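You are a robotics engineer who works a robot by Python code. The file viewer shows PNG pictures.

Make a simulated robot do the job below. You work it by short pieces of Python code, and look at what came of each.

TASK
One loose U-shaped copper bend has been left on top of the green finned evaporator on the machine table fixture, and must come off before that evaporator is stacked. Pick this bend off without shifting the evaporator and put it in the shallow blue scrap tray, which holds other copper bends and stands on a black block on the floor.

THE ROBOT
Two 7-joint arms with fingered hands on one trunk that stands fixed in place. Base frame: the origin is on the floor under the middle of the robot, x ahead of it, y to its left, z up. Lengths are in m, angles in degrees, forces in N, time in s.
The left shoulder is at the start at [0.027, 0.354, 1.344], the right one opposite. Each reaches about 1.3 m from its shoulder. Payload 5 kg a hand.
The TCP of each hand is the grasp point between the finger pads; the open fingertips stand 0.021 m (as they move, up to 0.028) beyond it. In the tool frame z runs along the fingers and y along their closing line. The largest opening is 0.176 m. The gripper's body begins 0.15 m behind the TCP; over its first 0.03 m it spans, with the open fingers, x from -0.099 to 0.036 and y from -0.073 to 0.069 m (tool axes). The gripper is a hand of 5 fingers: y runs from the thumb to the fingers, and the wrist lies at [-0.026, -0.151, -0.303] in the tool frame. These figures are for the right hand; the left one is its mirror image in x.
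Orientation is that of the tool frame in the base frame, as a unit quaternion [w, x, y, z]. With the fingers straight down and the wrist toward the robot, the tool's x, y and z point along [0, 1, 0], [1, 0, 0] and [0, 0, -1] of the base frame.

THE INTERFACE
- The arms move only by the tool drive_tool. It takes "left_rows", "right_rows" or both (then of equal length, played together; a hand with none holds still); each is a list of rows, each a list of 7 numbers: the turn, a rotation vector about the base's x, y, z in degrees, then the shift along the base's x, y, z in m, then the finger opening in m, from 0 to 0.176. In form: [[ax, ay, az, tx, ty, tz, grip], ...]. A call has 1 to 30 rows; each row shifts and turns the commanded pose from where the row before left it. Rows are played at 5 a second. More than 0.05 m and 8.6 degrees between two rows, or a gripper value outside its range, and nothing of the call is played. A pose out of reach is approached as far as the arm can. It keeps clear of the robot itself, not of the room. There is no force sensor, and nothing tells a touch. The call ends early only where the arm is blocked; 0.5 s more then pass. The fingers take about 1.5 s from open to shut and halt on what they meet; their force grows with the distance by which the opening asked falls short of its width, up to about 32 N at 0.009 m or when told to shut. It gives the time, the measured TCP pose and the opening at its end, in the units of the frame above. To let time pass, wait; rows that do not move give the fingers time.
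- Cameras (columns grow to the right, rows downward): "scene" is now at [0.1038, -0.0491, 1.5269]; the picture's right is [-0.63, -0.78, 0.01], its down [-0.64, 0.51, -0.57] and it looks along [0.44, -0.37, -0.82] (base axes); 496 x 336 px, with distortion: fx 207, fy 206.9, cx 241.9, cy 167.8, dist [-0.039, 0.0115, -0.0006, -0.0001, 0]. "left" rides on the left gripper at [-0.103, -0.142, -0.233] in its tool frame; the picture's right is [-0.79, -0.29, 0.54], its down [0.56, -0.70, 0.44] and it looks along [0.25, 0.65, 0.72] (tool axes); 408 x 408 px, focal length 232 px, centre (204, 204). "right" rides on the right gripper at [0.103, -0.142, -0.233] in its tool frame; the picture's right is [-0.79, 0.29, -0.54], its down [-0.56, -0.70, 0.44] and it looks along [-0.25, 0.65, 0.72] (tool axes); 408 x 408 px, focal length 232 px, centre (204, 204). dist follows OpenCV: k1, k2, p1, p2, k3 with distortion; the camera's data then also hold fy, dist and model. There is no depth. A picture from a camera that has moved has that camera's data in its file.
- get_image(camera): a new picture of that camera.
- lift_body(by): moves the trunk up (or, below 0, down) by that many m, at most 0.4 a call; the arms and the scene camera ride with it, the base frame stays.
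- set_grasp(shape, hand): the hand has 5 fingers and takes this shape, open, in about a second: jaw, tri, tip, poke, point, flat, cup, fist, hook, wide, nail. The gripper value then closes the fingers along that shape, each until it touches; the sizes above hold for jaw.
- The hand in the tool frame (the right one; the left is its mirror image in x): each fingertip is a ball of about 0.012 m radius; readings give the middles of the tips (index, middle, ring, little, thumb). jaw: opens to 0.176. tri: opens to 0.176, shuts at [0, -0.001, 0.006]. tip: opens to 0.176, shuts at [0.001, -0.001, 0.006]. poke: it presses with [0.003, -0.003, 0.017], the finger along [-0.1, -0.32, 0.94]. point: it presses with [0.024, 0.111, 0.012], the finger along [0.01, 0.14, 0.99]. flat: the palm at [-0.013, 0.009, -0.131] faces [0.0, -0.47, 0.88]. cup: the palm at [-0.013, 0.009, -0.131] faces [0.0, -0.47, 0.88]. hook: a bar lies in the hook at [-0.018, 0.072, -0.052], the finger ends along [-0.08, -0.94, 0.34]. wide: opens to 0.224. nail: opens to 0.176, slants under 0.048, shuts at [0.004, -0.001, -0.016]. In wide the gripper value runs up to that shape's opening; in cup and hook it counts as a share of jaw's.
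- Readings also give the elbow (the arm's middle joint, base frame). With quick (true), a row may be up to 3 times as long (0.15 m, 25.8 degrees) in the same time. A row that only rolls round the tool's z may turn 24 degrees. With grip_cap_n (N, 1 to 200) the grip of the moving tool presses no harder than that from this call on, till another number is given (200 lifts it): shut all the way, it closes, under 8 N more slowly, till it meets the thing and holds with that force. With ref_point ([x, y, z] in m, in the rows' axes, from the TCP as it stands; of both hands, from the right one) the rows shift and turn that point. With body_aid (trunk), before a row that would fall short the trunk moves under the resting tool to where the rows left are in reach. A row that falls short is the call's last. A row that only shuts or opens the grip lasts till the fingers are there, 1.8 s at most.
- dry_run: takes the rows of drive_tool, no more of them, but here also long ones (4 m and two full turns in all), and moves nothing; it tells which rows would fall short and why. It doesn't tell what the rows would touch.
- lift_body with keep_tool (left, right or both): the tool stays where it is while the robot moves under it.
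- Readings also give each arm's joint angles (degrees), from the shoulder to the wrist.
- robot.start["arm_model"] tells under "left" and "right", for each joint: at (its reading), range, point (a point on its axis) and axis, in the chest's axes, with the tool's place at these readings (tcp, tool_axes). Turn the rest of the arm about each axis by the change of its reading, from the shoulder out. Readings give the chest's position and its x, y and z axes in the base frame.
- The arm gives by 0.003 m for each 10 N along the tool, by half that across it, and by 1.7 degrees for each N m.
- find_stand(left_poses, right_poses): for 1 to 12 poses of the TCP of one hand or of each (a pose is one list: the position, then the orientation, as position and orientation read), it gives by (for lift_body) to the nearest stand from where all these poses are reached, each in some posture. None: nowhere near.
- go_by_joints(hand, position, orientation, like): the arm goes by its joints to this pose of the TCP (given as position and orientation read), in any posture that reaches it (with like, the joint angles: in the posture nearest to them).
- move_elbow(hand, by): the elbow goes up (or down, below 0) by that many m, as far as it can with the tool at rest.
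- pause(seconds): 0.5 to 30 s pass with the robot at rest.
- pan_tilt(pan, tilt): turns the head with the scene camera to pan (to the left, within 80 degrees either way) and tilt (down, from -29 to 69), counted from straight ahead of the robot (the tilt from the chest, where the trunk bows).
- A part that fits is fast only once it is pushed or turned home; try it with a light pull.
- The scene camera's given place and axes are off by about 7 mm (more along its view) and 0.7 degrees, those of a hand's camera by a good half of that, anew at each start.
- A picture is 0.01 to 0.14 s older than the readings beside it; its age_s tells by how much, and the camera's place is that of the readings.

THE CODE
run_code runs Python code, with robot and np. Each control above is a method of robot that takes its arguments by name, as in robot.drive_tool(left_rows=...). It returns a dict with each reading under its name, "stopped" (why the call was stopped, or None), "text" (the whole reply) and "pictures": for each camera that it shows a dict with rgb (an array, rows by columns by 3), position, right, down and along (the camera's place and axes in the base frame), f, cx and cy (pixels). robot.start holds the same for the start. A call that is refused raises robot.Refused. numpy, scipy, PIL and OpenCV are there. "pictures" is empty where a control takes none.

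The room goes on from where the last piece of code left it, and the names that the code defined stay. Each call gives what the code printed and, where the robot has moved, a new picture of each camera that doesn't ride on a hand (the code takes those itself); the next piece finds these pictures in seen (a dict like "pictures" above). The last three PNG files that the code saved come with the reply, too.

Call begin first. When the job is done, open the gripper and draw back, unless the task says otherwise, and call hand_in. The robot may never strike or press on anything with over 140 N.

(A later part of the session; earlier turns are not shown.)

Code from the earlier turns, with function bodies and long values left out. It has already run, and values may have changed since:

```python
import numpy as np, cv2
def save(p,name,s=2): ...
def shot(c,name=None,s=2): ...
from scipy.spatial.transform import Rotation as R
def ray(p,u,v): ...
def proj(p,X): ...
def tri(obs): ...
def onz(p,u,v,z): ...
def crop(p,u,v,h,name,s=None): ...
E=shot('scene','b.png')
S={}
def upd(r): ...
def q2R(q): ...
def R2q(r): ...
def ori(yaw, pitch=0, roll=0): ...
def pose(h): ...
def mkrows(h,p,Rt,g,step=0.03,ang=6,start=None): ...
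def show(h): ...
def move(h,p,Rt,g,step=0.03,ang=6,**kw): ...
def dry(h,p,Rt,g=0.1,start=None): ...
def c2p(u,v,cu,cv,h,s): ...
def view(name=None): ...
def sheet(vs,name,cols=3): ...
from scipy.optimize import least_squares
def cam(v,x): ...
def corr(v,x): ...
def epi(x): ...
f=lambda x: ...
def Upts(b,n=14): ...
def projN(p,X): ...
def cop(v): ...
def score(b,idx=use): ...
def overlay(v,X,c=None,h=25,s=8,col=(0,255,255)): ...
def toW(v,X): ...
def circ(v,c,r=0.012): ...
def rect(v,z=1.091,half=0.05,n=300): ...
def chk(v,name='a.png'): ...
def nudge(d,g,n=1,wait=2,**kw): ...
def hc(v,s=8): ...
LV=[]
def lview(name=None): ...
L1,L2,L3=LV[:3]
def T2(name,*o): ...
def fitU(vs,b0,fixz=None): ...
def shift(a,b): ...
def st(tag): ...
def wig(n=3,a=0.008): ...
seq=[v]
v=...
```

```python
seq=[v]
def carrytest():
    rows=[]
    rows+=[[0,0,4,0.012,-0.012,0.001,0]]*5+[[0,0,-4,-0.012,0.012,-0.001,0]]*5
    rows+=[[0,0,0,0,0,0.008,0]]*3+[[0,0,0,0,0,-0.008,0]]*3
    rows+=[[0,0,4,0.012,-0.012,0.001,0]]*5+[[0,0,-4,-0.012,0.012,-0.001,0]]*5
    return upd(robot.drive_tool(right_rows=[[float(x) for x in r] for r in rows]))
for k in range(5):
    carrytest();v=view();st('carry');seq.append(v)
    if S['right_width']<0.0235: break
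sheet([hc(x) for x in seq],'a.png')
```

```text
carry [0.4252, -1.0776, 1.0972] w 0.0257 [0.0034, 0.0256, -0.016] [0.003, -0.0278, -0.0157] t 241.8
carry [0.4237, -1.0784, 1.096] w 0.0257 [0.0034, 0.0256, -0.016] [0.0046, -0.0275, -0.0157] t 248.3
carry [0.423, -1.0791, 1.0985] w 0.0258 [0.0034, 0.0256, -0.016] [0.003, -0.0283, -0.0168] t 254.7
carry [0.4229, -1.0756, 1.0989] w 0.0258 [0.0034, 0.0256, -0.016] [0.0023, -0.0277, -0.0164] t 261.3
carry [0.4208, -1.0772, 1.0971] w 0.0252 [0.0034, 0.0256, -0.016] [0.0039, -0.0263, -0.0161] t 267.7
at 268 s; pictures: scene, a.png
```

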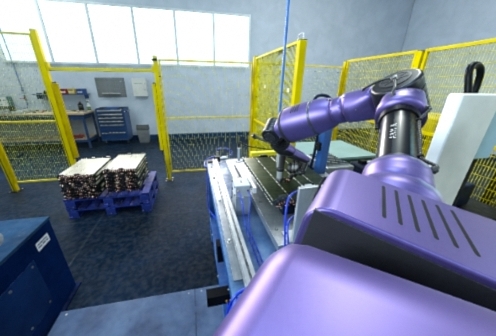

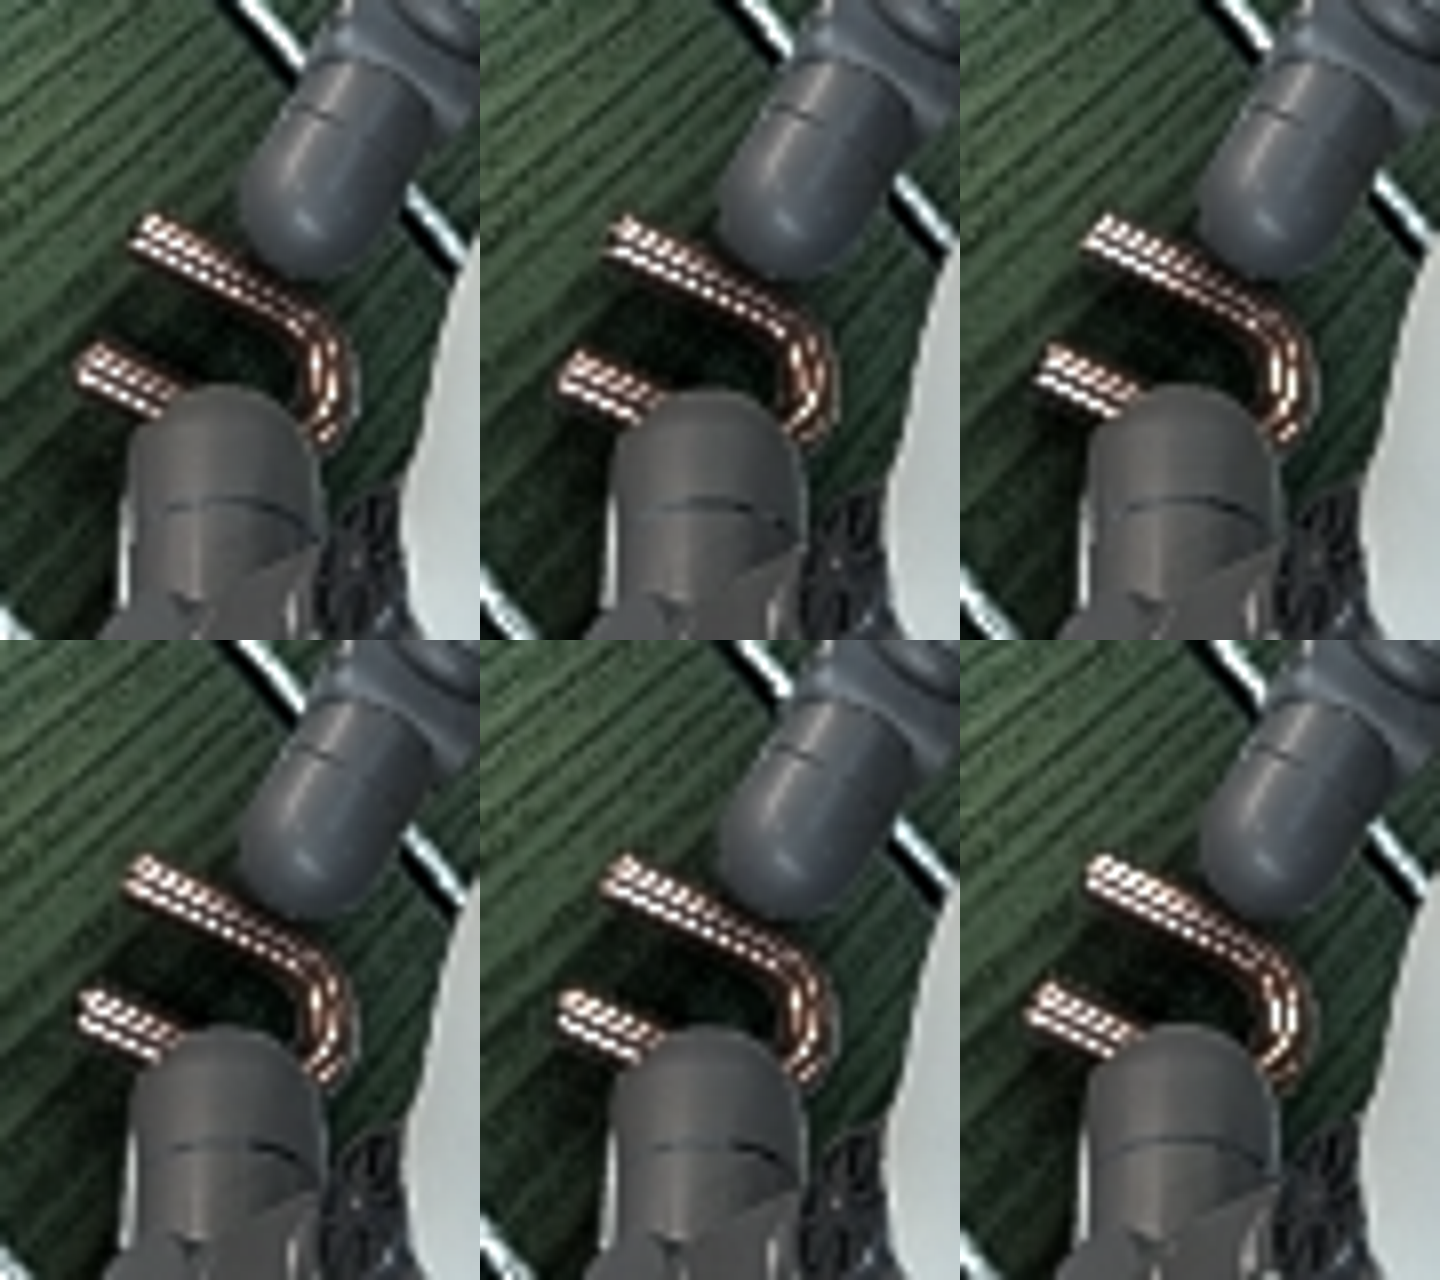

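```python
nudge([0,0,0.012],0.0,3)
st('right')
n1=len(LV)
for i,(p,Rt) in enumerate([([0.65,0.05,1.25],ori(-60)),([0.6,-0.12,1.25],ori(-110)),([0.68,-0.1,1.05],ori(-125,15))]):
    r=robot.dry_run(left_rows=mkrows('left',p,Rt,0.006))
    if 'every row is in reach' not in r['text']: print('skip',p,r['text']); continue
    move('left',p,Rt,0.006,step=0.025,ang=5); lview('abc'[i]+'.png');st('right')
```

```text
[0.    0.    0.012] -> [ 0.4229 -1.076   1.1097] rot [ 0.19 -0.12  0.17] w 0.0252 [ 0.0034  0.0256 -0.016 ] [ 0.0039 -0.0263 -0.0161] None
right [0.4229, -1.076, 1.1097] w 0.0252 [0.0034, 0.0256, -0.016] [0.0039, -0.0263, -0.0161] t 268.8
left [0.6546, 0.0465, 1.2496] [-0.004, 0.965, 0.261, 0.001] w 0.0069 J [110.1, 36.0, -86.0, 109.4, 98.0, -63.5, 17.0] elb [0.4285, 0.6197, 1.4808] chest [0.0256, -0.0003, 1.3424] stopped None t 273.4
right [0.4215, -1.0765, 1.11] w 0.0256 [0.0034, 0.0256, -0.016] [0.0039, -0.0263, -0.0161] t 274.0
left [0.5978, -0.1202, 1.2511] [-0.003, 0.984, -0.177, -0.002] w 0.0069 J [101.0, 13.0, -76.4, 87.1, 118.4, -75.2, -33.9] elb [0.516, 0.4317, 1.4338] chest [0.0254, -0.0003, 1.3418] stopped None t 276.6
right [0.4225, -1.0776, 1.1099] w 0.0256 [0.0034, 0.0256, -0.016] [0.0039, -0.0263, -0.0161] t 277.2
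left [0.68, -0.1012, 1.0503] [0.123, 0.946, -0.298, -0.039] w 0.0069 J [80.6, 11.4, -74.1, 68.6, 123.0, -80.0, -71.6] elb [0.5157, 0.4155, 1.2568] chest [0.0259, -0.0007, 1.3434] stopped None t 280.1
right [0.4224, -1.0779, 1.1095] w 0.0256 [0.0034, 0.0256, -0.016] [0.0039, -0.0263, -0.0161] t 280.7
at 281 s; pictures: scene, a.png, b.png, c.png
```

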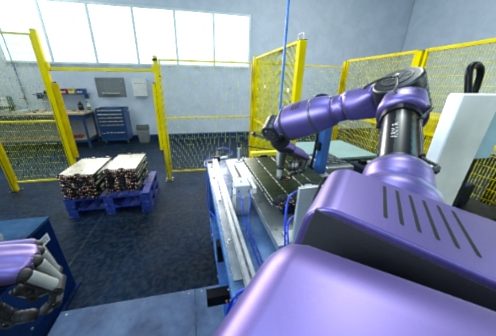

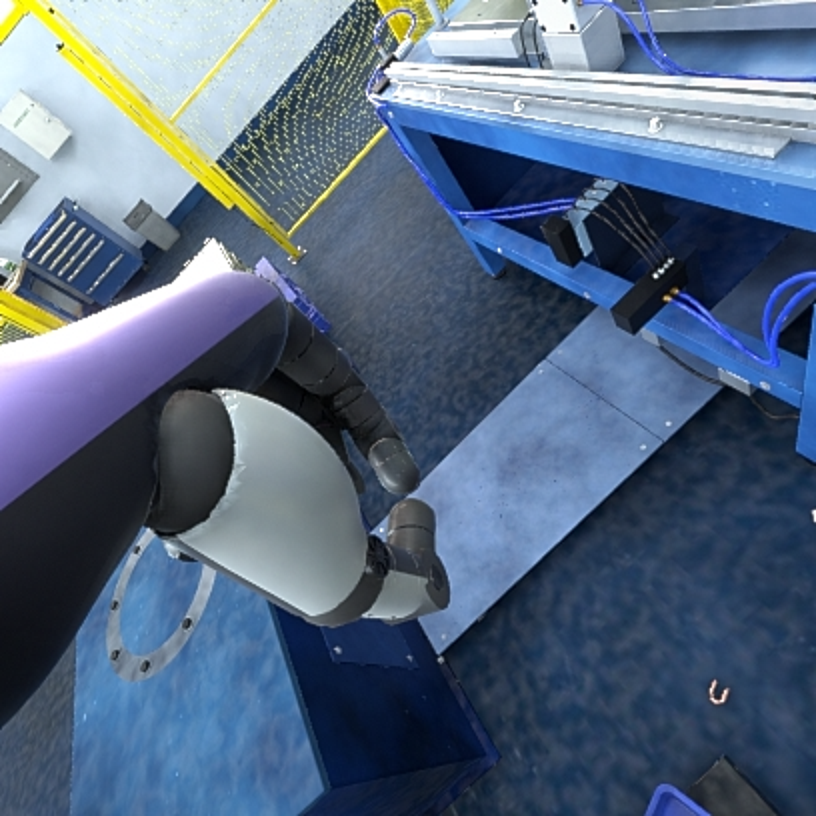

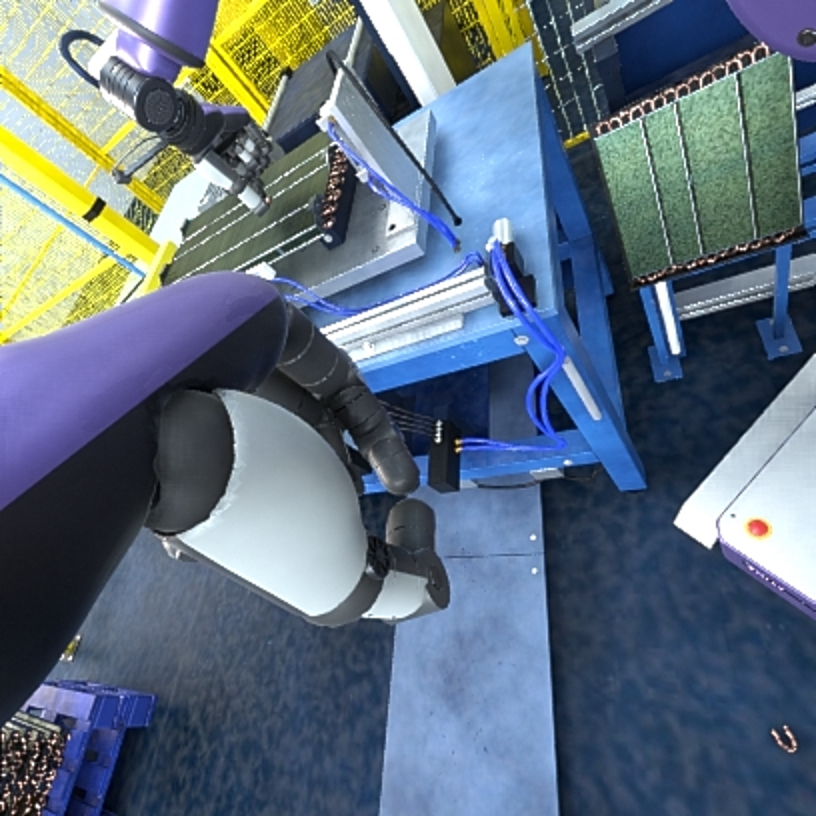

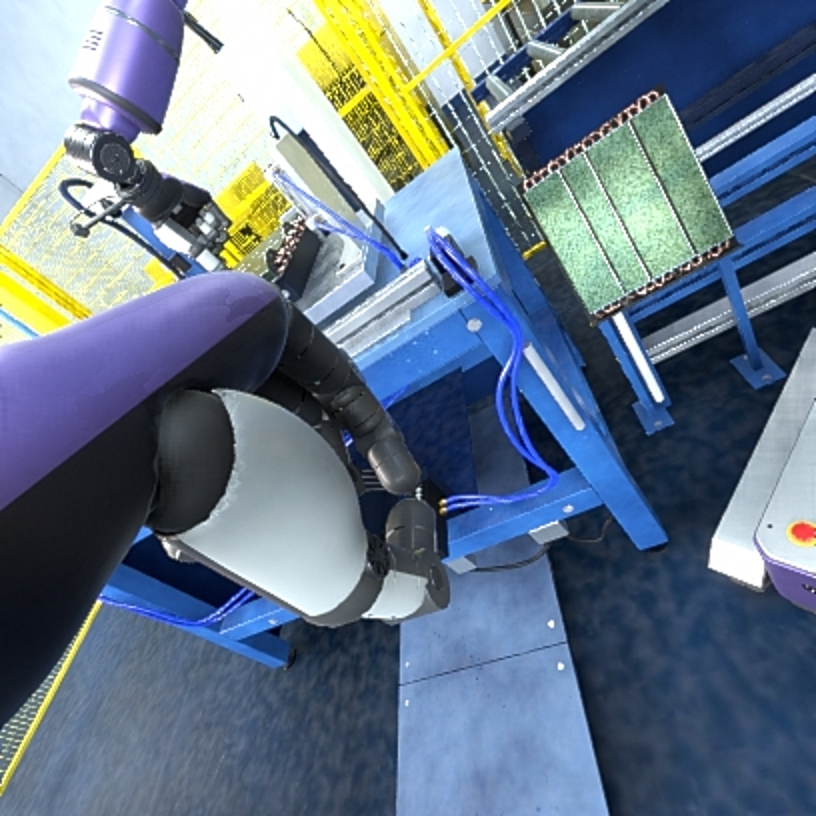

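```python
La,Lb,Lc=LV[n1:n1+3]
T2('table corner',(Lb,556,313),(Lc,497,287))
T2('table far',(Lb,531,42),(Lc,456,148))
T2('leg foot',(Lb,646,488),(Lc,668,541))
T2('hose top',(Lb,497,241),(Lc,431,232))
T2('hose bulge',(Lb,563,352),(Lc,519,337))
T2('bracket top',(Lb,322,120),(Lc,271,172))
for n,a,b in (('ev1',(593,133),(523,190)),('ev2',(634,289),(594,322)),('ev3',(805,236),(738,243)),('ev4',(790,52),(663,92))): T2(n,(Lb,*a),(Lc,*b))
T2('cabinet floor',(L1,428,371),(L2,412,133),(L3,457,107))
T2('cabinet top',(L1,289,246),(E,595,250))
T2('column foot',(L2,115,232),(L3,138,220))
T2('fence foot',(L1,160,635),(L2,57,283),(L3,80,275))
T2('ped top left',(L1,369,233),(E,638,285))
```

```text
table corner [ 0.2867 -0.4188  0.8833] 1.3
table far [-0.3241 -1.0106  0.9014] 0.9
leg foot [ 0.2909 -0.4121  0.0129] 0.2
hose top [ 0.2576 -0.5242  0.9868] 0.5
hose bulge [ 0.3046 -0.4238  0.7861] 0.6
bracket top [ 0.2641 -0.8433  1.2028] 0.8
ev1 [-0.1818 -0.7377  0.7875] 0.4
ev2 [-0.0383 -0.599   0.4665] 0.2
ev3 [-0.2774 -0.3564  0.4692] 0.6
ev4 [-0.3555 -0.4499  0.8146] 1.3
cabinet floor [1.5431 1.0248 0.0452] 0.4
cabinet top [1.5021 1.0196 0.8437] 1.1
column foot [ 1.2065  2.6606 -0.0595] 0.1
fence foot [0.5145 0.3958 1.2095] 123.5
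ped top left [1.6379 0.8659 0.69  ] 0.8
at 281 s; pictures: none, as the robot has not moved
```

```python
n2=len(LV);k=0
for p,Rt in [([0.62,-0.12,1.15],ori(-135,35)),([0.68,-0.3,1.25],ori(-140,30)),([0.62,-0.12,1.15],ori(-125,30)),([0.68,-0.25,1.3],ori(-130,25))]:
    if k>=2: break
    r=robot.dry_run(left_rows=mkrows('left',p,Rt,0.006))
    if 'every row is in reach' not in r['text']: print('skip',p,r['text']); continue
    move('left',p,Rt,0.006,step=0.025,ang=5); lview('abc'[k]+'.png');st('right');k+=1
```

```text
left [0.6185, -0.1189, 1.1478] [0.281, 0.879, -0.367, -0.115] w 0.0069 J [76.4, 9.0, -65.1, 65.2, 137.4, -89.1, -76.8] elb [0.5102, 0.3977, 1.2271] chest [0.0256, -0.0007, 1.3462] stopped None t 282.8
right [0.4224, -1.0779, 1.1095] w 0.0256 [0.0034, 0.0256, -0.016] [0.0039, -0.0263, -0.0161] t 283.4
skip [0.68, -0.3, 1.25] left hand would fall short: row 6, 7, 8 (row 6: joint 2 at its end (1 is at the shoulder); short by 0.017 m and 1.0 degrees; no clear posture reaches the last pose from here; it does with the tool turned by [-1.0, -28.0, 11.0] degrees about the base axes; with body_aid the robot looks for a place from which the rows are in reach)
left fingertips at the last pose, as now bent (base frame): [[0.672, -0.302, 1.273], [0.726, -0.283, 1.32], [0.753, -0.297, 1.33], [0.772, -0.308, 1.339], [0.696, -0.284, 1.257]]
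left [0.6205, -0.1204, 1.1507] [0.244, 0.922, -0.29, -0.078] w 0.0069 J [78.5, 15.0, -67.6, 76.6, 133.2, -76.8, -67.4] elb [0.5071, 0.448, 1.2431] chest [0.0276, -0.0, 1.3425] stopped None t 284.6
right [0.4223, -1.0779, 1.1097] w 0.0256 [0.0034, 0.0256, -0.016] [0.0039, -0.0263, -0.0161] t 285.2
at 285 s; pictures: scene, a.png, b.png
```

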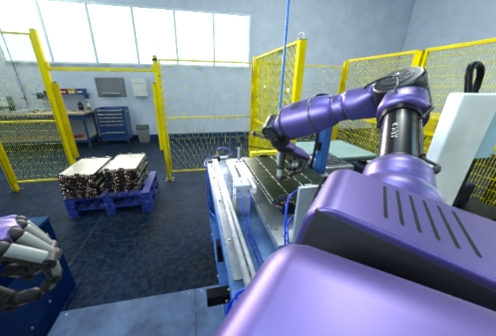

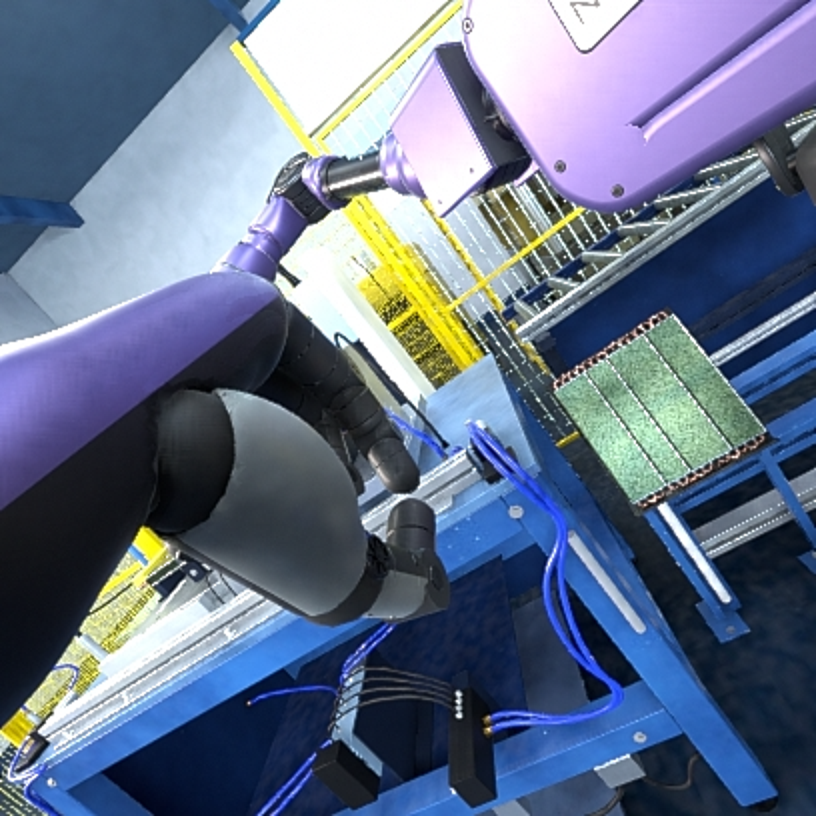

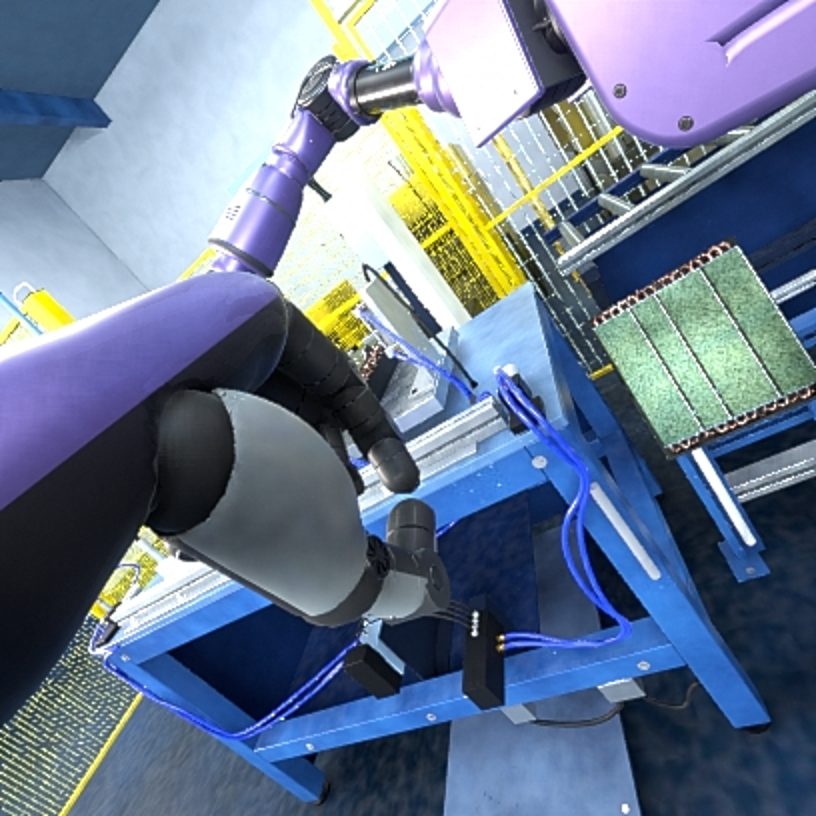

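```python
Ld,Le=LV[n2:n2+2]
def onx(p,u,v,x):
    o,d=ray(p,u/2,v/2);return o+d*(x-o[0])/d[0]
for n,uv in (('hous out-low',(443,217)),('hous in-top',(441,44)),('hous in-low',(497,168)),('hous out-top',(388,120))):
    print(n,onx(Ld,*uv,0.08),onx(Ld,*uv,0.10))
print('chest screw',onx(Ld,618,190,0.15),onx(Ld,560,167,0.15))
T2('chest screw',(Ld,618,190),(Le,686,122));T2('hous',(Ld,443,217),(Le,478,148))
T2('table corner',(Lb,556,313),(Lc,497,287),(Ld,537,478),(Le,563,428))
move('left',[0.68,0.1,1.22],ori(-50),0.006,step=0.025,ang=5)
dry('left',[0.65,0.6,1.25],ori(20))
move('left',[0.65,0.6,1.25],ori(20),0.006,step=0.025,ang=5)
dry('left',[0.5,0.95,1.3],ori(50))
st('right')
```

```text
hous out-low [ 0.08   -0.4679  1.3052] [ 0.1    -0.4492  1.3036]
hous in-top [ 0.08   -0.2933  1.4749] [ 0.1    -0.28    1.4681]
hous in-low [ 0.08   -0.326   1.3042] [ 0.1    -0.3117  1.3026]
hous out-top [ 0.08   -0.4447  1.478 ] [ 0.1    -0.4267  1.471 ]
chest screw [ 0.15   -0.1593  1.187 ] [ 0.15   -0.2031  1.2488]
chest screw [ 0.1509 -0.1581  1.1867] 0.5
hous [ 0.206  -0.3506  1.2957] 0.2
table corner [ 0.2889 -0.4235  0.8817] 2.6
left [0.6787, 0.0978, 1.2211] [0.002, 0.939, 0.344, 0.001] w 0.0069 J [109.5, 41.4, -89.0, 112.7, 91.2, -62.0, 25.6] elb [0.4064, 0.6568, 1.4691] chest [0.0262, -0.0011, 1.3447] stopped None t 288.9
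every row is in reach
left fingertips at the last pose, as now bent (base frame): [[0.667, 0.603, 1.264], [0.639, 0.614, 1.332], [0.625, 0.639, 1.346], [0.616, 0.658, 1.357], [0.636, 0.594, 1.265]]
left [0.6485, 0.6013, 1.2485] [0.001, 0.576, 0.817, -0.001] w 0.0069 J [120.7, 80.7, -93.9, 120.3, 74.6, -88.6, 56.8] elb [0.131, 0.8395, 1.4007] chest [0.0263, -0.0013, 1.3443] stopped None t 293.6
every row is in reach
left fingertips at the last pose, as now bent (base frame): [[0.515, 0.959, 1.316], [0.485, 0.954, 1.384], [0.461, 0.969, 1.398], [0.443, 0.981, 1.409], [0.492, 0.935, 1.317]]
right [0.4236, -1.0759, 1.1094] w 0.0255 [0.0034, 0.0256, -0.016] [0.0033, -0.0278, -0.0161] t 293.6
at 294 s; pictures: scene
```

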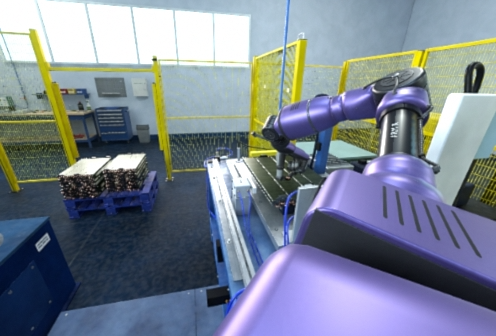

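```python
move('left',[0.55,0.95,1.3],ori(45),0.006,step=0.025,ang=5)
print('fence foot',onz(L2,57/2,283/2,0),onz(L1,160/2,635/2,0))
def path_rows(h,wps,g,step=0.03,ang=6):
    st_=pose(h);rows=[]
    for p,Rt in wps:
        rows+=mkrows(h,p,Rt,g,step,ang,st_);st_=(np.array(p,float),Rt)
    return rows
WP=[([0.43,-1.06,1.2],ori(-110)),([0.62,-0.75,1.22],ori(-65)),([0.75,-0.3,1.2],ori(-10)),([0.68,0.12,1.1],ori(45)),([0.56,0.36,1.0],ori(72))]
rows=path_rows('right',WP,0.0,0.1,15);print(len(rows))
print(robot.dry_run(right_rows=rows)['text'])
```

```text
left [0.5498, 0.9517, 1.3027] [0.001, 0.385, 0.923, -0.002] w 0.0069 J [117.3, 94.4, -80.9, 97.7, 66.1, -96.6, 39.0] elb [0.0234, 0.8563, 1.3492] chest [0.0258, -0.0008, 1.3443] stopped None t 297.1
fence foot [0.8919 2.8975 0.    ] [0.3511 2.3878 0.    ]
18
every row is in reach
right fingertips at the last pose, as now bent (base frame): [[0.565, 0.384, 1.015], [0.574, 0.351, 1.102], [0.6, 0.338, 1.114], [0.62, 0.331, 1.123], [0.55, 0.335, 1.016]]
at 297 s; pictures: scene
```

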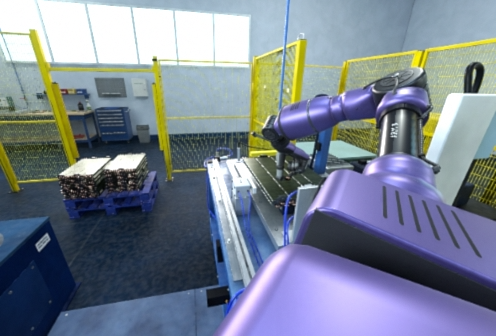

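```python
v=view();seq=[v]
move('right',[0.43,-1.07,1.2],ori(-112,1.5),0.0,step=0.008)
v=view('b.png');st('up');seq.append(v)
sheet([hc(x) for x in seq],'a.png',2)
```

```text
right [0.4321, -1.0706, 1.2016] [0.011, 0.982, -0.19, -0.005] w 0.0255 J [13.5, 121.3, -27.3, 92.4, 83.2, -85.4, 106.1] elb [0.0089, -0.7915, 1.5933] chest [0.026, -0.0011, 1.3445] stopped None t 301.2
up [0.4316, -1.0708, 1.2014] w 0.0255 [0.0034, 0.0256, -0.016] [0.0043, -0.0273, -0.0163] t 302.0
at 302 s; pictures: scene, b.png, a.png
```

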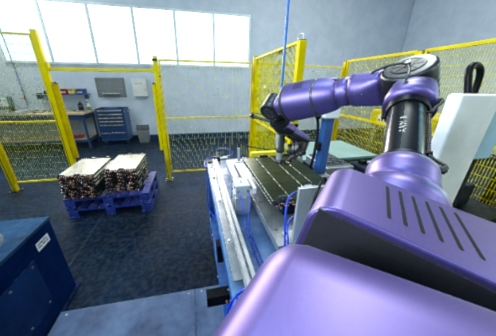

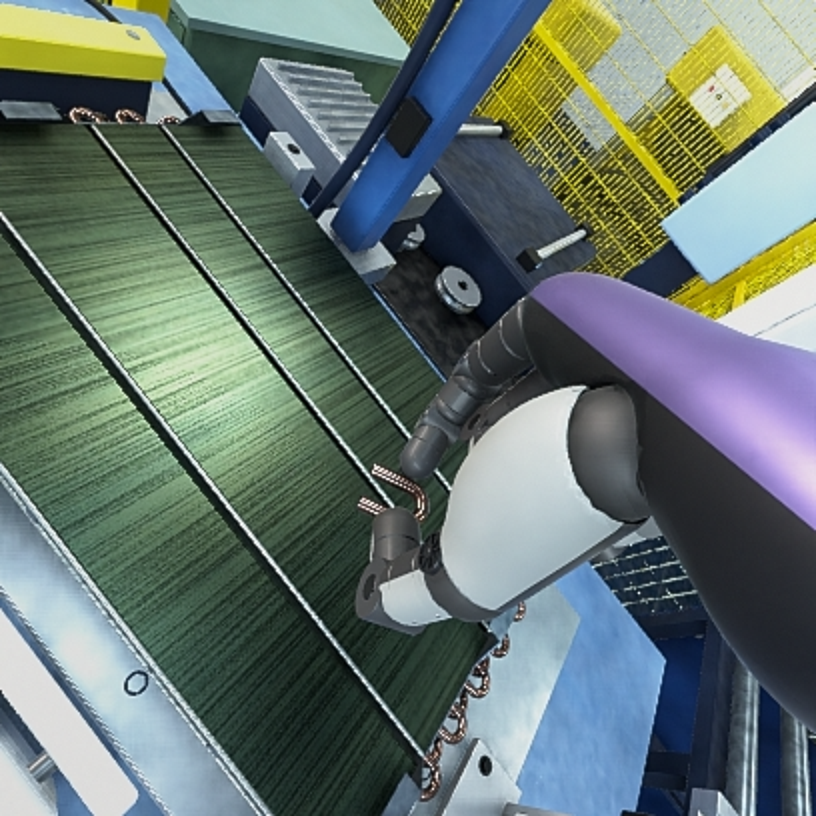

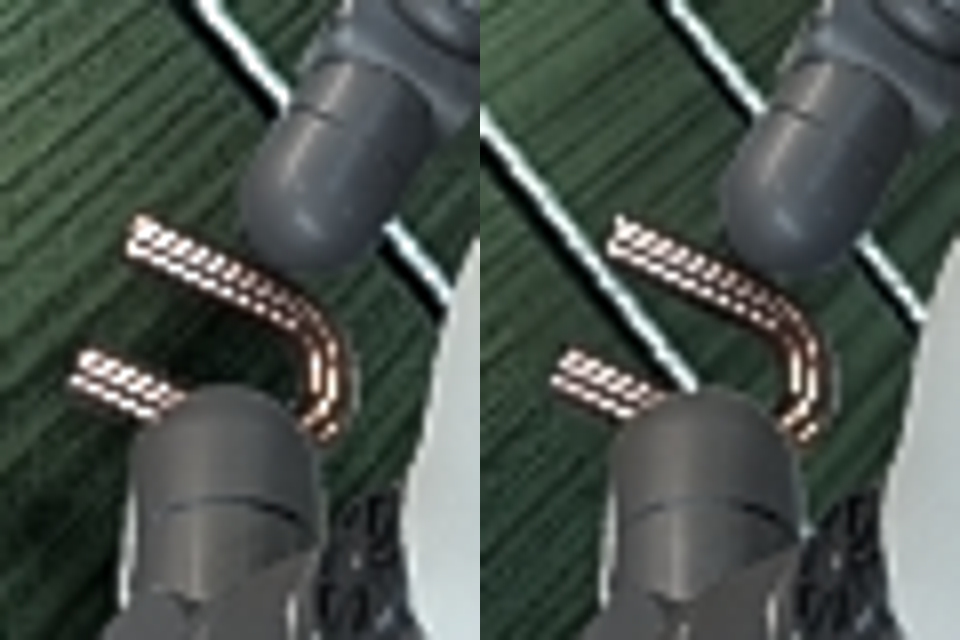

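```python
def smooth(h,p,Rt,g,step=0.02,ang=3.5,**kw):
    p0,Rc=pose(h);dp=np.array(p)-p0;dr=(Rt*Rc.inv()).as_rotvec(degrees=True)
    n=int(max(1,np.ceil(np.linalg.norm(dp)/step),np.ceil(np.linalg.norm(dr)/ang)))+3
    n=min(n,30)
    w=np.minimum(np.minimum(np.arange(1,n+1),np.arange(n,0,-1)),4).astype(float);w/=w.sum()
    rows=[[*map(float,dr*a),*map(float,dp*a),float(g)] for a in w]
    r=upd(robot.drive_tool(**{h+'_rows':rows},**kw))
    if r['stopped']: print(r['text'])
    show(h);return r
seq=[v]
for p,Rt in [([0.62,-0.75,1.22],ori(-65,1.5)),([0.75,-0.3,1.2],ori(-10,1.5))]:
    r=smooth('right',p,Rt,0.0)
    v=view('b.png');st('leg');seq.append(v)
    if S['right_width']<0.02 or r['stopped']: break
sheet([hc(x) for x in seq],'a.png',3)
```

```text
right [0.6197, -0.7499, 1.219] [0.013, 0.977, 0.214, 0.007] w 0.0256 J [-1.3, 123.9, 2.8, 115.8, 80.6, -77.0, 99.2] elb [0.0788, -0.7678, 1.6222] chest [0.0265, 0.0006, 1.3427] stopped None t 307.4
leg [0.6197, -0.7499, 1.2191] w 0.0256 [0.0034, 0.0256, -0.016] [0.0043, -0.0273, -0.0163] t 308.2
right [0.7485, -0.3026, 1.1999] [0.011, 0.764, 0.645, 0.006] w 0.0256 J [-40.9, 138.0, 51.7, 116.9, 78.6, -64.3, 83.8] elb [0.3087, -0.6695, 1.6156] chest [0.0275, 0.0012, 1.3446] stopped None t 314.7
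leg [0.7486, -0.3027, 1.1997] w 0.0256 [0.0034, 0.0256, -0.016] [0.0043, -0.0273, -0.0163] t 315.5
at 316 s; pictures: scene, b.png, a.png
```

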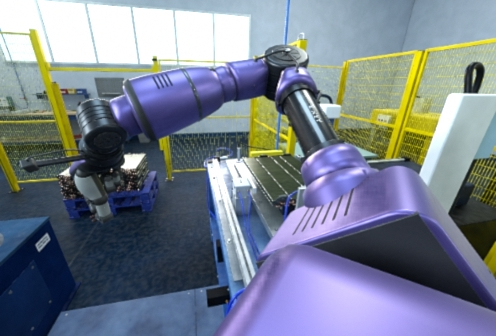

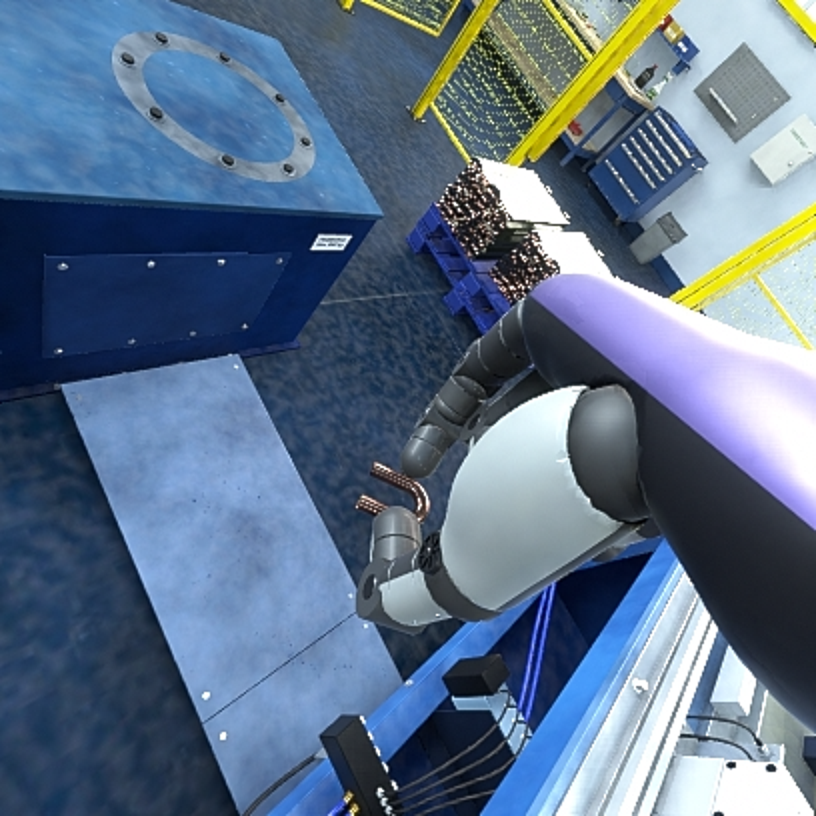

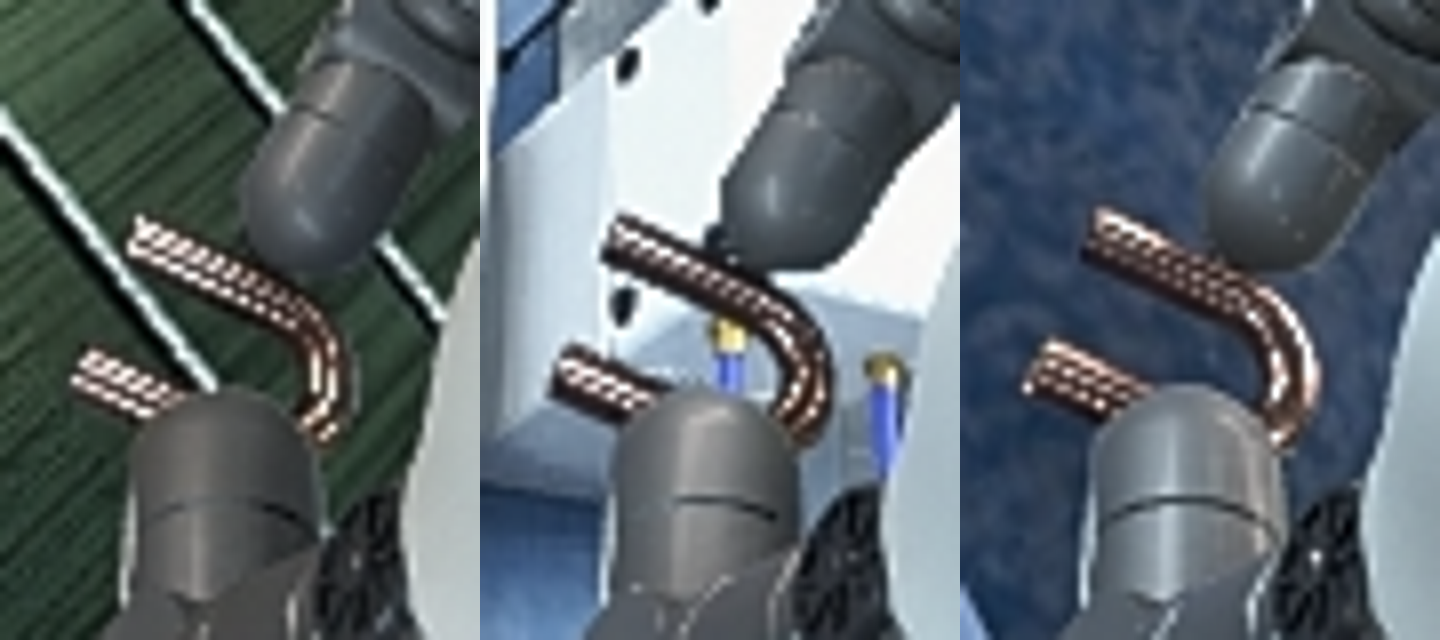

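```python
WP=[([0.68,0.12,1.1],ori(45)),([0.56,0.36,1.0],ori(72))]
rows=path_rows('right',WP,0.0,0.035,6);print(len(rows))
print(robot.dry_run(right_rows=rows)['text'])
AM=robot.start['arm_model']['right']
def fk(q):
    Rm=R.identity();t=np.zeros(3);pts=[]
    for i in range(7):
        p=np.array(AM['point'][i]);a=np.array(AM['axis'][i]);a/=np.linalg.norm(a)
        pts.append(Rm.apply(p)+t)
        Ri=R.from_rotvec(a*np.radians(q[i]-AM['at'][i]))
        t=Rm.apply(p-Ri.apply(p))+t;Rm=Rm*Ri
    return Rm.apply(AM['tcp'])+t,Rm*R.from_matrix(np.array(AM['tool_axes']).T),np.array(pts)
def chest():
    return np.array(S['chest position']),R.from_matrix(np.array(S['chest axes']).T)
cp,cR=chest();p,Rt,pts=fk(S['right_joint angles']);print(cp+cR.apply(p),S['right_position'],cp+cR.apply(pts[3]),S['right_elbow'],np.degrees((cR*Rt*pose('right')[1].inv()).magnitude()))
lim=np.array(AM['range'])
def ik(p,Rt,q0,cp,cR,elb=None):
    def f(q):
        a,b,pts=fk(q);r=[(cp+cR.apply(a)-p)*1000,(cR*b*Rt.inv()).as_rotvec(degrees=True)*3,(q-q0)*0.01]
        return np.concatenate(r)
    s_=least_squares(f,np.clip(q0,lim[:,0]+1,lim[:,1]-1),bounds=(lim[:,0],lim[:,1]));a,b,pts=fk(s_.x)
    return s_.x,np.linalg.norm(s_.fun[:6]),cp+cR.apply(pts[3])
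q=np.array(S['right_joint angles'],float)
for p,Rt in [([0.72,-0.1,1.15],ori(18)),([0.68,0.12,1.1],ori(45)),([0.56,0.36,1.0],ori(72))]:
    q,err,el=ik(np.array(p),Rt,q,cp,cR);print(np.round(q),round(err,1),el)
for q0 in ([90,20,-60,80,60,-80,60],[70,0,-40,60,60,-80,60],[100,10,-80,60,90,-60,60]):
  for p,Rt,dz in [([0.75,-0.3,1.2],ori(-10),0),([0.56,0.36,1.0],ori(72),0),([0.55,0.43,0.09],ori(75),-0.5)]:
    q,err,el=ik(np.array(p),Rt,np.array(q0,float),cp+[0,0,dz],cR);print(np.round(q),round(err,1),el)
```

```text
22
right hand would fall short: row 7, 8, 9, 10, 11, 12, 13, 14, 15, 16, 17, 18, 19, 20, 21, 22 (row 7: joint 1, 2 at its end (1 is at the shoulder); short by 0.012 m and 1.0 degrees; another posture of the arm reaches the last pose; with body_aid the robot looks for a place from which the rows are in reach)
right fingertips at the last pose, as now bent (base frame): [[0.564, 0.387, 1.015], [0.574, 0.353, 1.102], [0.6, 0.34, 1.114], [0.62, 0.333, 1.123], [0.548, 0.338, 1.016]]
[ 0.7321 -0.3003  1.2102] [0.7486, -0.3027, 1.1997] [ 0.3092 -0.6648  1.6172] [0.3073, -0.6673, 1.6172] 0.8978513585846276
[-61. 147.  70. 113.  75. -60.  68.] 0.0 [ 0.4216 -0.5958  1.5365]
[-66. 147.  65. 117.  56. -24.  68.] 97.5 [ 0.4381 -0.5968  1.4965]
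[-66. 147.  60. 127.   1. -11. 105.] 299.9 [ 0.4384 -0.5981  1.4934]
[  87.   45.  -65.  113.   59. -100.   68.] 0.0 [ 0.4042 -0.683   1.3307]
[ 78.  -8. -80.  85.  63. -65.  20.] 0.0 [ 0.5046 -0.2472  1.2332]
[ 50. -23. -90.  41.  56. -36.  -8.] 1.8 [ 0.36   -0.1241  0.5478]
[  73.   38.  -46.  113.   48. -111.   59.] 0.0 [ 0.4259 -0.6372  1.2372]
[ 69. -10. -71.  85.  55. -73.  15.] 0.0 [ 0.4807 -0.2303  1.1693]
[ 50. -23. -90.  41.  56. -36.  -8.] 1.8 [ 0.3599 -0.1241  0.5476]
[108.  48. -91. 113.  69. -86.  75.] 0.0 [ 0.3734 -0.7005  1.4474]
[ 93.  -8. -96.  85.  76. -49.  27.] 0.0 [ 0.5181 -0.2505  1.353 ]
[ 50. -23. -90.  41.  56. -36.  -8.] 1.8 [ 0.3603 -0.1241  0.5481]
at 316 s; pictures: scene
```

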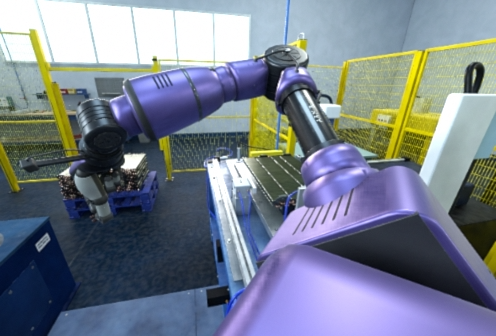

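```python
cp,cR=chest()
a,b,_=fk(S['right_joint angles']);doff=(cR*b).inv().apply(np.array(S['right_position'])-(cp+cR.apply(a)));print(doff)
def FK(q,cp_=None,cR_=None):
    cp_=cp if cp_ is None else cp_;cR_=cR if cR_ is None else cR_
    a,b,pts=fk(q);Rw=cR_*b
    return cp_+cR_.apply(a)+Rw.apply(doff),Rw,cp_+cR_.apply(pts)
print(FK([66.6,82.9,-22.2,132.3,88.7,-98.2,45.1])[0])
q0=np.array(S['right_joint angles'],float);q1=np.array([90,40,-65,112,60,-98,68.])
N=10
def unpack(x): return np.vstack([q0,x.reshape(N,7)])
def cost(x):
    Q=unpack(x);r=[np.diff(Q,axis=0).ravel()*0.1]
    for q in Q[1:]:
        p,Rw,pts=FK(q);z=Rw.apply([0,0,1])
        sd=(p[0]-0.29)*0.695+(p[1]+0.42)*0.72
        r.append([z[0]*100,z[1]*100,(p[2]-1.22)*100,min(0,sd-0.12)*200,max(0,abs(q[5])-105)*0.5,max(0,q[3]-137)*0.5,min(0,pts[3][2]-1.3)*100])
    r.append((Q[-1]-q1)*np.array([1,1,.1,.1,.1,.1,.1]))
    return np.concatenate(r)
x0=np.linspace(q0,q1,N+1)[1:].ravel()
so=least_squares(cost,x0,max_nfev=40);Q=unpack(so.x)
for q in Q:
    p,Rw,pts=FK(q);y=Rw.apply([0,1,0]);print(np.round(q),p,'yaw',round(np.degrees(np.arctan2(y[1],y[0]))),'tilt',round(np.degrees(np.arccos(-Rw.apply([0,0,1])[2])),1),'elb',pts[3])
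```

```text
[0.0004 0.0162 0.0112]
[ 0.5176 -0.5231  1.2952]
[-41. 138.  52. 117.  79. -64.  84.] [ 0.7486 -0.3027  1.1997] yaw -10 tilt 2.3 elb [ 0.3092 -0.6648  1.6172]
[-28. 126.  41. 122.  83. -65.  75.] [ 0.6913 -0.4224  1.2196] yaw -13 tilt 0.0 elb [ 0.2075 -0.7415  1.6043]
[-15. 116.  31. 127.  84. -66.  65.] [ 0.6346 -0.4874  1.2205] yaw -10 tilt 0.0 elb [ 0.1241 -0.7942  1.5606]
[ -0. 107.  21. 132.  86. -69.  55.] [ 0.581  -0.5057  1.2203] yaw -4 tilt 0.0 elb [ 0.0676 -0.8261  1.5029]
[ 15.  99.  11. 136.  89. -73.  45.] [ 0.535  -0.4907  1.2193] yaw 5 tilt 0.0 elb [ 0.0433 -0.8443  1.4389]
[ 31.  90.  -0. 137.  90. -79.  36.] [ 0.5149 -0.4742  1.215 ] yaw 13 tilt 0.3 elb [ 0.0604 -0.8521  1.3625]
[ 46.  84. -13. 134.  85. -87.  39.] [ 0.5404 -0.4952  1.2193] yaw 8 tilt 0.0 elb [ 0.0984 -0.8481  1.324 ]
[ 60.  76. -26. 131.  80. -93.  42.] [ 0.5791 -0.4844  1.2197] yaw 5 tilt 0.0 elb [ 0.1597 -0.8339  1.3012]
[ 72.  67. -40. 128.  74. -96.  47.] [ 0.6266 -0.4321  1.2202] yaw 5 tilt 0.0 elb [ 0.2415 -0.8034  1.2987]
[ 82.  54. -52. 124.  69. -98.  53.] [ 0.674  -0.3225  1.22  ] yaw 7 tilt 0.0 elb [ 0.3448 -0.7392  1.3115]
[ 90.  40. -63. 118.  66. -98.  61.] [ 0.704  -0.1906  1.2213] yaw 9 tilt 0.0 elb [ 0.4313 -0.6496  1.348 ]
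at 316 s; pictures: none, as the robot has not moved
```

```python
q1=np.array([98,38,-72,112,60,-98,68.])
def cost(x):
    Q=unpack(x);r=[np.diff(Q,axis=0).ravel()*0.1]
    for i,q in enumerate(Q[1:]):
        p,Rw,pts=FK(q);z=Rw.apply([0,0,1])
        sd=(p[0]-0.29)*0.695+(p[1]+0.42)*0.72
        r.append([z[0]*100,z[1]*100,(p[2]-min(1.28,1.23+0.02*i))*100,min(0,sd-0.12)*200,max(0,abs(q[5])-105)*0.5,max(0,q[3]-137)*0.5,min(0,pts[3][2]-1.37)*200])
    r.append((Q[-1]-q1)*np.array([1,1,.1,.1,.1,.1,.1]))
    return np.concatenate(r)
so=least_squares(cost,so.x,max_nfev=40);Q=unpack(so.x)
for q in Q:
    p,Rw,pts=FK(q);y=Rw.apply([0,1,0]);print(np.round(q),p,'yaw',round(np.degrees(np.arctan2(y[1],y[0]))),'tilt',round(np.degrees(np.arccos(-Rw.apply([0,0,1])[2])),1),'elb',pts[3])
def hop(q):
    p,Rw,_=FK(q)
    r=upd(robot.go_by_joints(hand='right',position=[float(a) for a in p],orientation=R2q(Rw),like=[float(a) for a in q]));show('right');return r
seq=[v]
for q in Q[1:3]:
    r=hop(q);v=view();seq.append(v)
    if S['right_width']<0.02 or r['stopped']: break
sheet([hc(x) for x in seq],'a.png',3)
```

```text
[-41. 138.  52. 117.  79. -64.  84.] [ 0.7486 -0.3027  1.1997] yaw -10 tilt 2.3 elb [ 0.3092 -0.6648  1.6172]
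[-26. 127.  41. 122.  85. -63.  72.] [ 0.6868 -0.4088  1.23  ] yaw -10 tilt 0.0 elb [ 0.2024 -0.7376  1.6134]
[-11. 118.  30. 127.  90. -64.  59.] [ 0.6222 -0.4606  1.2506] yaw -4 tilt 0.0 elb [ 0.1121 -0.7861  1.5809]
[  6. 111.  20. 131.  96. -66.  45.] [ 0.5566 -0.472   1.2702] yaw 5 tilt 0.0 elb [ 0.0475 -0.8158  1.5341]
[ 23. 104.  10. 135. 104. -70.  31.] [ 0.494  -0.4533  1.2766] yaw 17 tilt 0.2 elb [ 0.0157 -0.8359  1.4755]
[ 48.  90.  -9. 137. 105. -79.  21.] [ 0.4642 -0.4326  1.2628] yaw 30 tilt 0.8 elb [ 0.0554 -0.8521  1.3689]
[ 72.  88. -30. 137. 105. -82.  24.] [ 0.4601 -0.4254  1.2709] yaw 29 tilt 0.5 elb [ 0.0748 -0.851   1.3615]
[ 87.  85. -44. 137. 100. -88.  34.] [ 0.4752 -0.4321  1.2817] yaw 21 tilt 0.0 elb [ 0.1031 -0.8474  1.3653]
[ 92.  69. -53. 132.  91. -91.  43.] [ 0.5506 -0.3579  1.2805] yaw 21 tilt 0.0 elb [ 0.2346 -0.8082  1.3696]
[ 95.  54. -59. 125.  81. -94.  51.] [ 0.6224 -0.2657  1.2802] yaw 18 tilt 0.0 elb [ 0.3487 -0.7354  1.3833]
[ 98.  38. -65. 117.  74. -96.  60.] [ 0.6764 -0.1549  1.2795] yaw 14 tilt 0.0 elb [ 0.4372 -0.635   1.4052]
right [0.6865, -0.4083, 1.2304] [0.0, 0.764, 0.645, 0.002] w 0.0256 J [-25.1, 126.8, 39.2, 122.8, 84.3, -62.1, 72.9] elb [0.1938, -0.7399, 1.6134] chest [0.0275, 0.0012, 1.3448] stopped None t 317.4
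right [0.6232, -0.4602, 1.2506] [-0.002, 0.731, 0.682, -0.002] w 0.0256 J [-9.6, 118.0, 28.6, 127.8, 89.1, -62.5, 59.6] elb [0.106, -0.7879, 1.5848] chest [0.0274, 0.0011, 1.3443] stopped None t 320.1
at 321 s; pictures: scene, a.png
```

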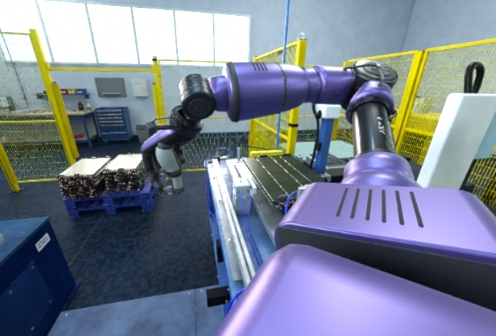

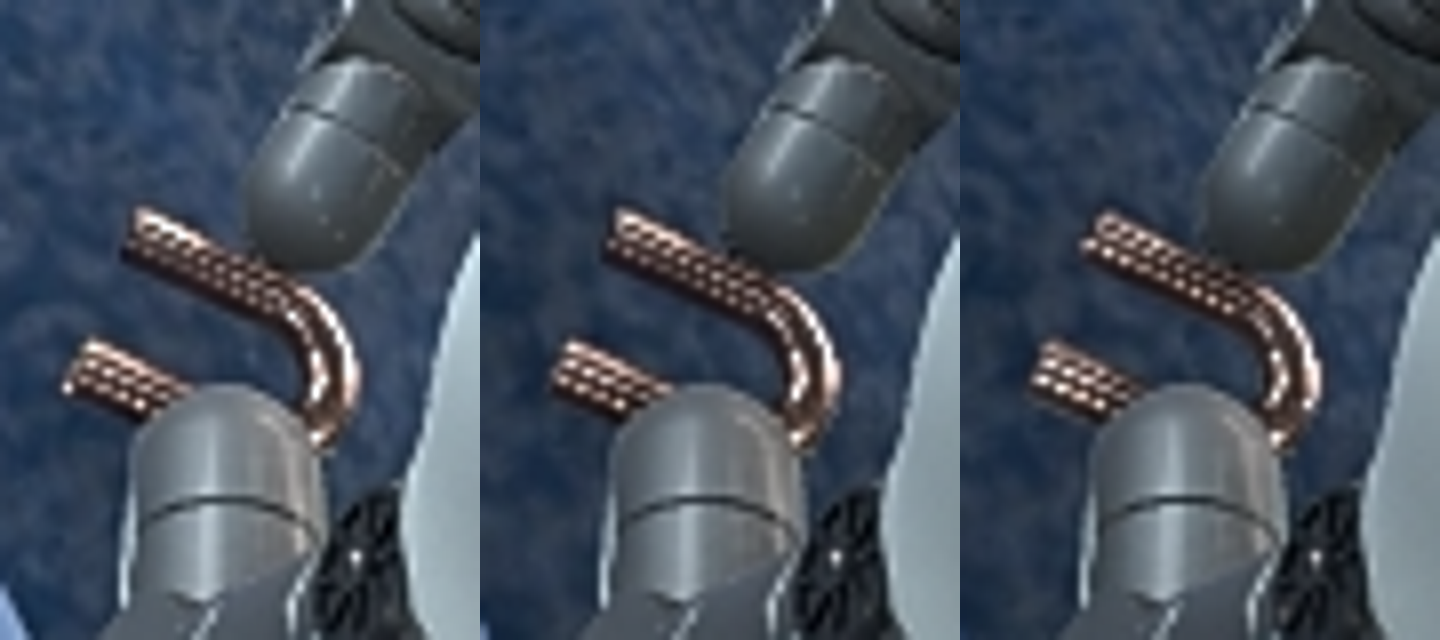

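```python
for q in Q[3:]:
    r=hop(q)
    if S['right_width']<0.02 or r['stopped'] or np.abs(np.array(S['right_joint angles'])-q).max()>15: print('break');break
v=view('b.png');seq=[seq[-1],v]
sheet([hc(x) for x in seq],'a.png',2)
WP=[([0.68,0.12,1.15],ori(45)),([0.56,0.36,1.0],ori(72))]
print(robot.dry_run(right_rows=path_rows('right',WP,0.0,0.03,6))['text'])
```

```text
right [0.5568, -0.4726, 1.2699] [0.001, 0.677, 0.736, 0.002] w 0.0252 J [7.1, 110.4, 19.3, 132.4, 95.2, -65.5, 46.2] elb [0.0453, -0.8161, 1.5309] chest [0.0272, -0.001, 1.3439] stopped None t 322.8
right [0.4956, -0.4529, 1.2749] [0.001, 0.592, 0.806, 0.0] w 0.0252 J [23.1, 104.4, 9.7, 136.5, 102.8, -68.2, 32.7] elb [0.0114, -0.8361, 1.4828] chest [0.0274, 0.0001, 1.3449] stopped None t 324.7
right [0.4645, -0.4317, 1.2634] [0.0, 0.503, 0.864, 0.001] w 0.0254 J [45.2, 84.5, -3.8, 138.3, 102.1, -84.6, 24.7] elb [0.0896, -0.8548, 1.3352] chest [0.026, 0.0008, 1.3451] stopped None t 327.8
right [0.4598, -0.4248, 1.2707] [0.002, 0.506, 0.862, 0.003] w 0.0254 J [64.8, 87.5, -23.7, 139.0, 103.4, -81.7, 26.0] elb [0.0743, -0.8509, 1.3592] chest [0.0252, 0.0004, 1.3471] stopped None t 330.9
right [0.4749, -0.4324, 1.2804] [0.0, 0.568, 0.823, -0.001] w 0.0254 J [75.9, 84.0, -33.2, 138.7, 98.4, -87.6, 35.7] elb [0.104, -0.8464, 1.3611] chest [0.0262, -0.0009, 1.3519] stopped None t 332.8
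right [0.5516, -0.3582, 1.2799] [0.0, 0.569, 0.822, 0.0] w 0.0254 J [89.4, 69.0, -51.5, 134.0, 88.5, -90.0, 43.6] elb [0.2331, -0.8087, 1.3725] chest [0.0249, -0.0004, 1.3573] stopped None t 334.8
right [0.622, -0.2643, 1.2801] [-0.001, 0.585, 0.811, 0.0] w 0.0254 J [92.6, 53.1, -58.1, 126.8, 79.3, -93.7, 51.9] elb [0.3496, -0.7352, 1.3786] chest [0.0257, 0.0004, 1.3544] stopped None t 337.2
right [0.6774, -0.1529, 1.2791] [0.0, 0.616, 0.788, 0.0] w 0.0254 J [96.1, 37.8, -65.0, 118.1, 71.7, -96.6, 61.2] elb [0.4391, -0.6377, 1.4022] chest [0.0258, 0.0003, 1.3544] stopped None t 339.2
every row is in reach
right fingertips at the last pose, as now bent (base frame): [[0.563, 0.383, 1.016], [0.572, 0.349, 1.103], [0.598, 0.336, 1.115], [0.618, 0.329, 1.124], [0.547, 0.333, 1.017]]
at 340 s; pictures: scene, b.png, a.png
```

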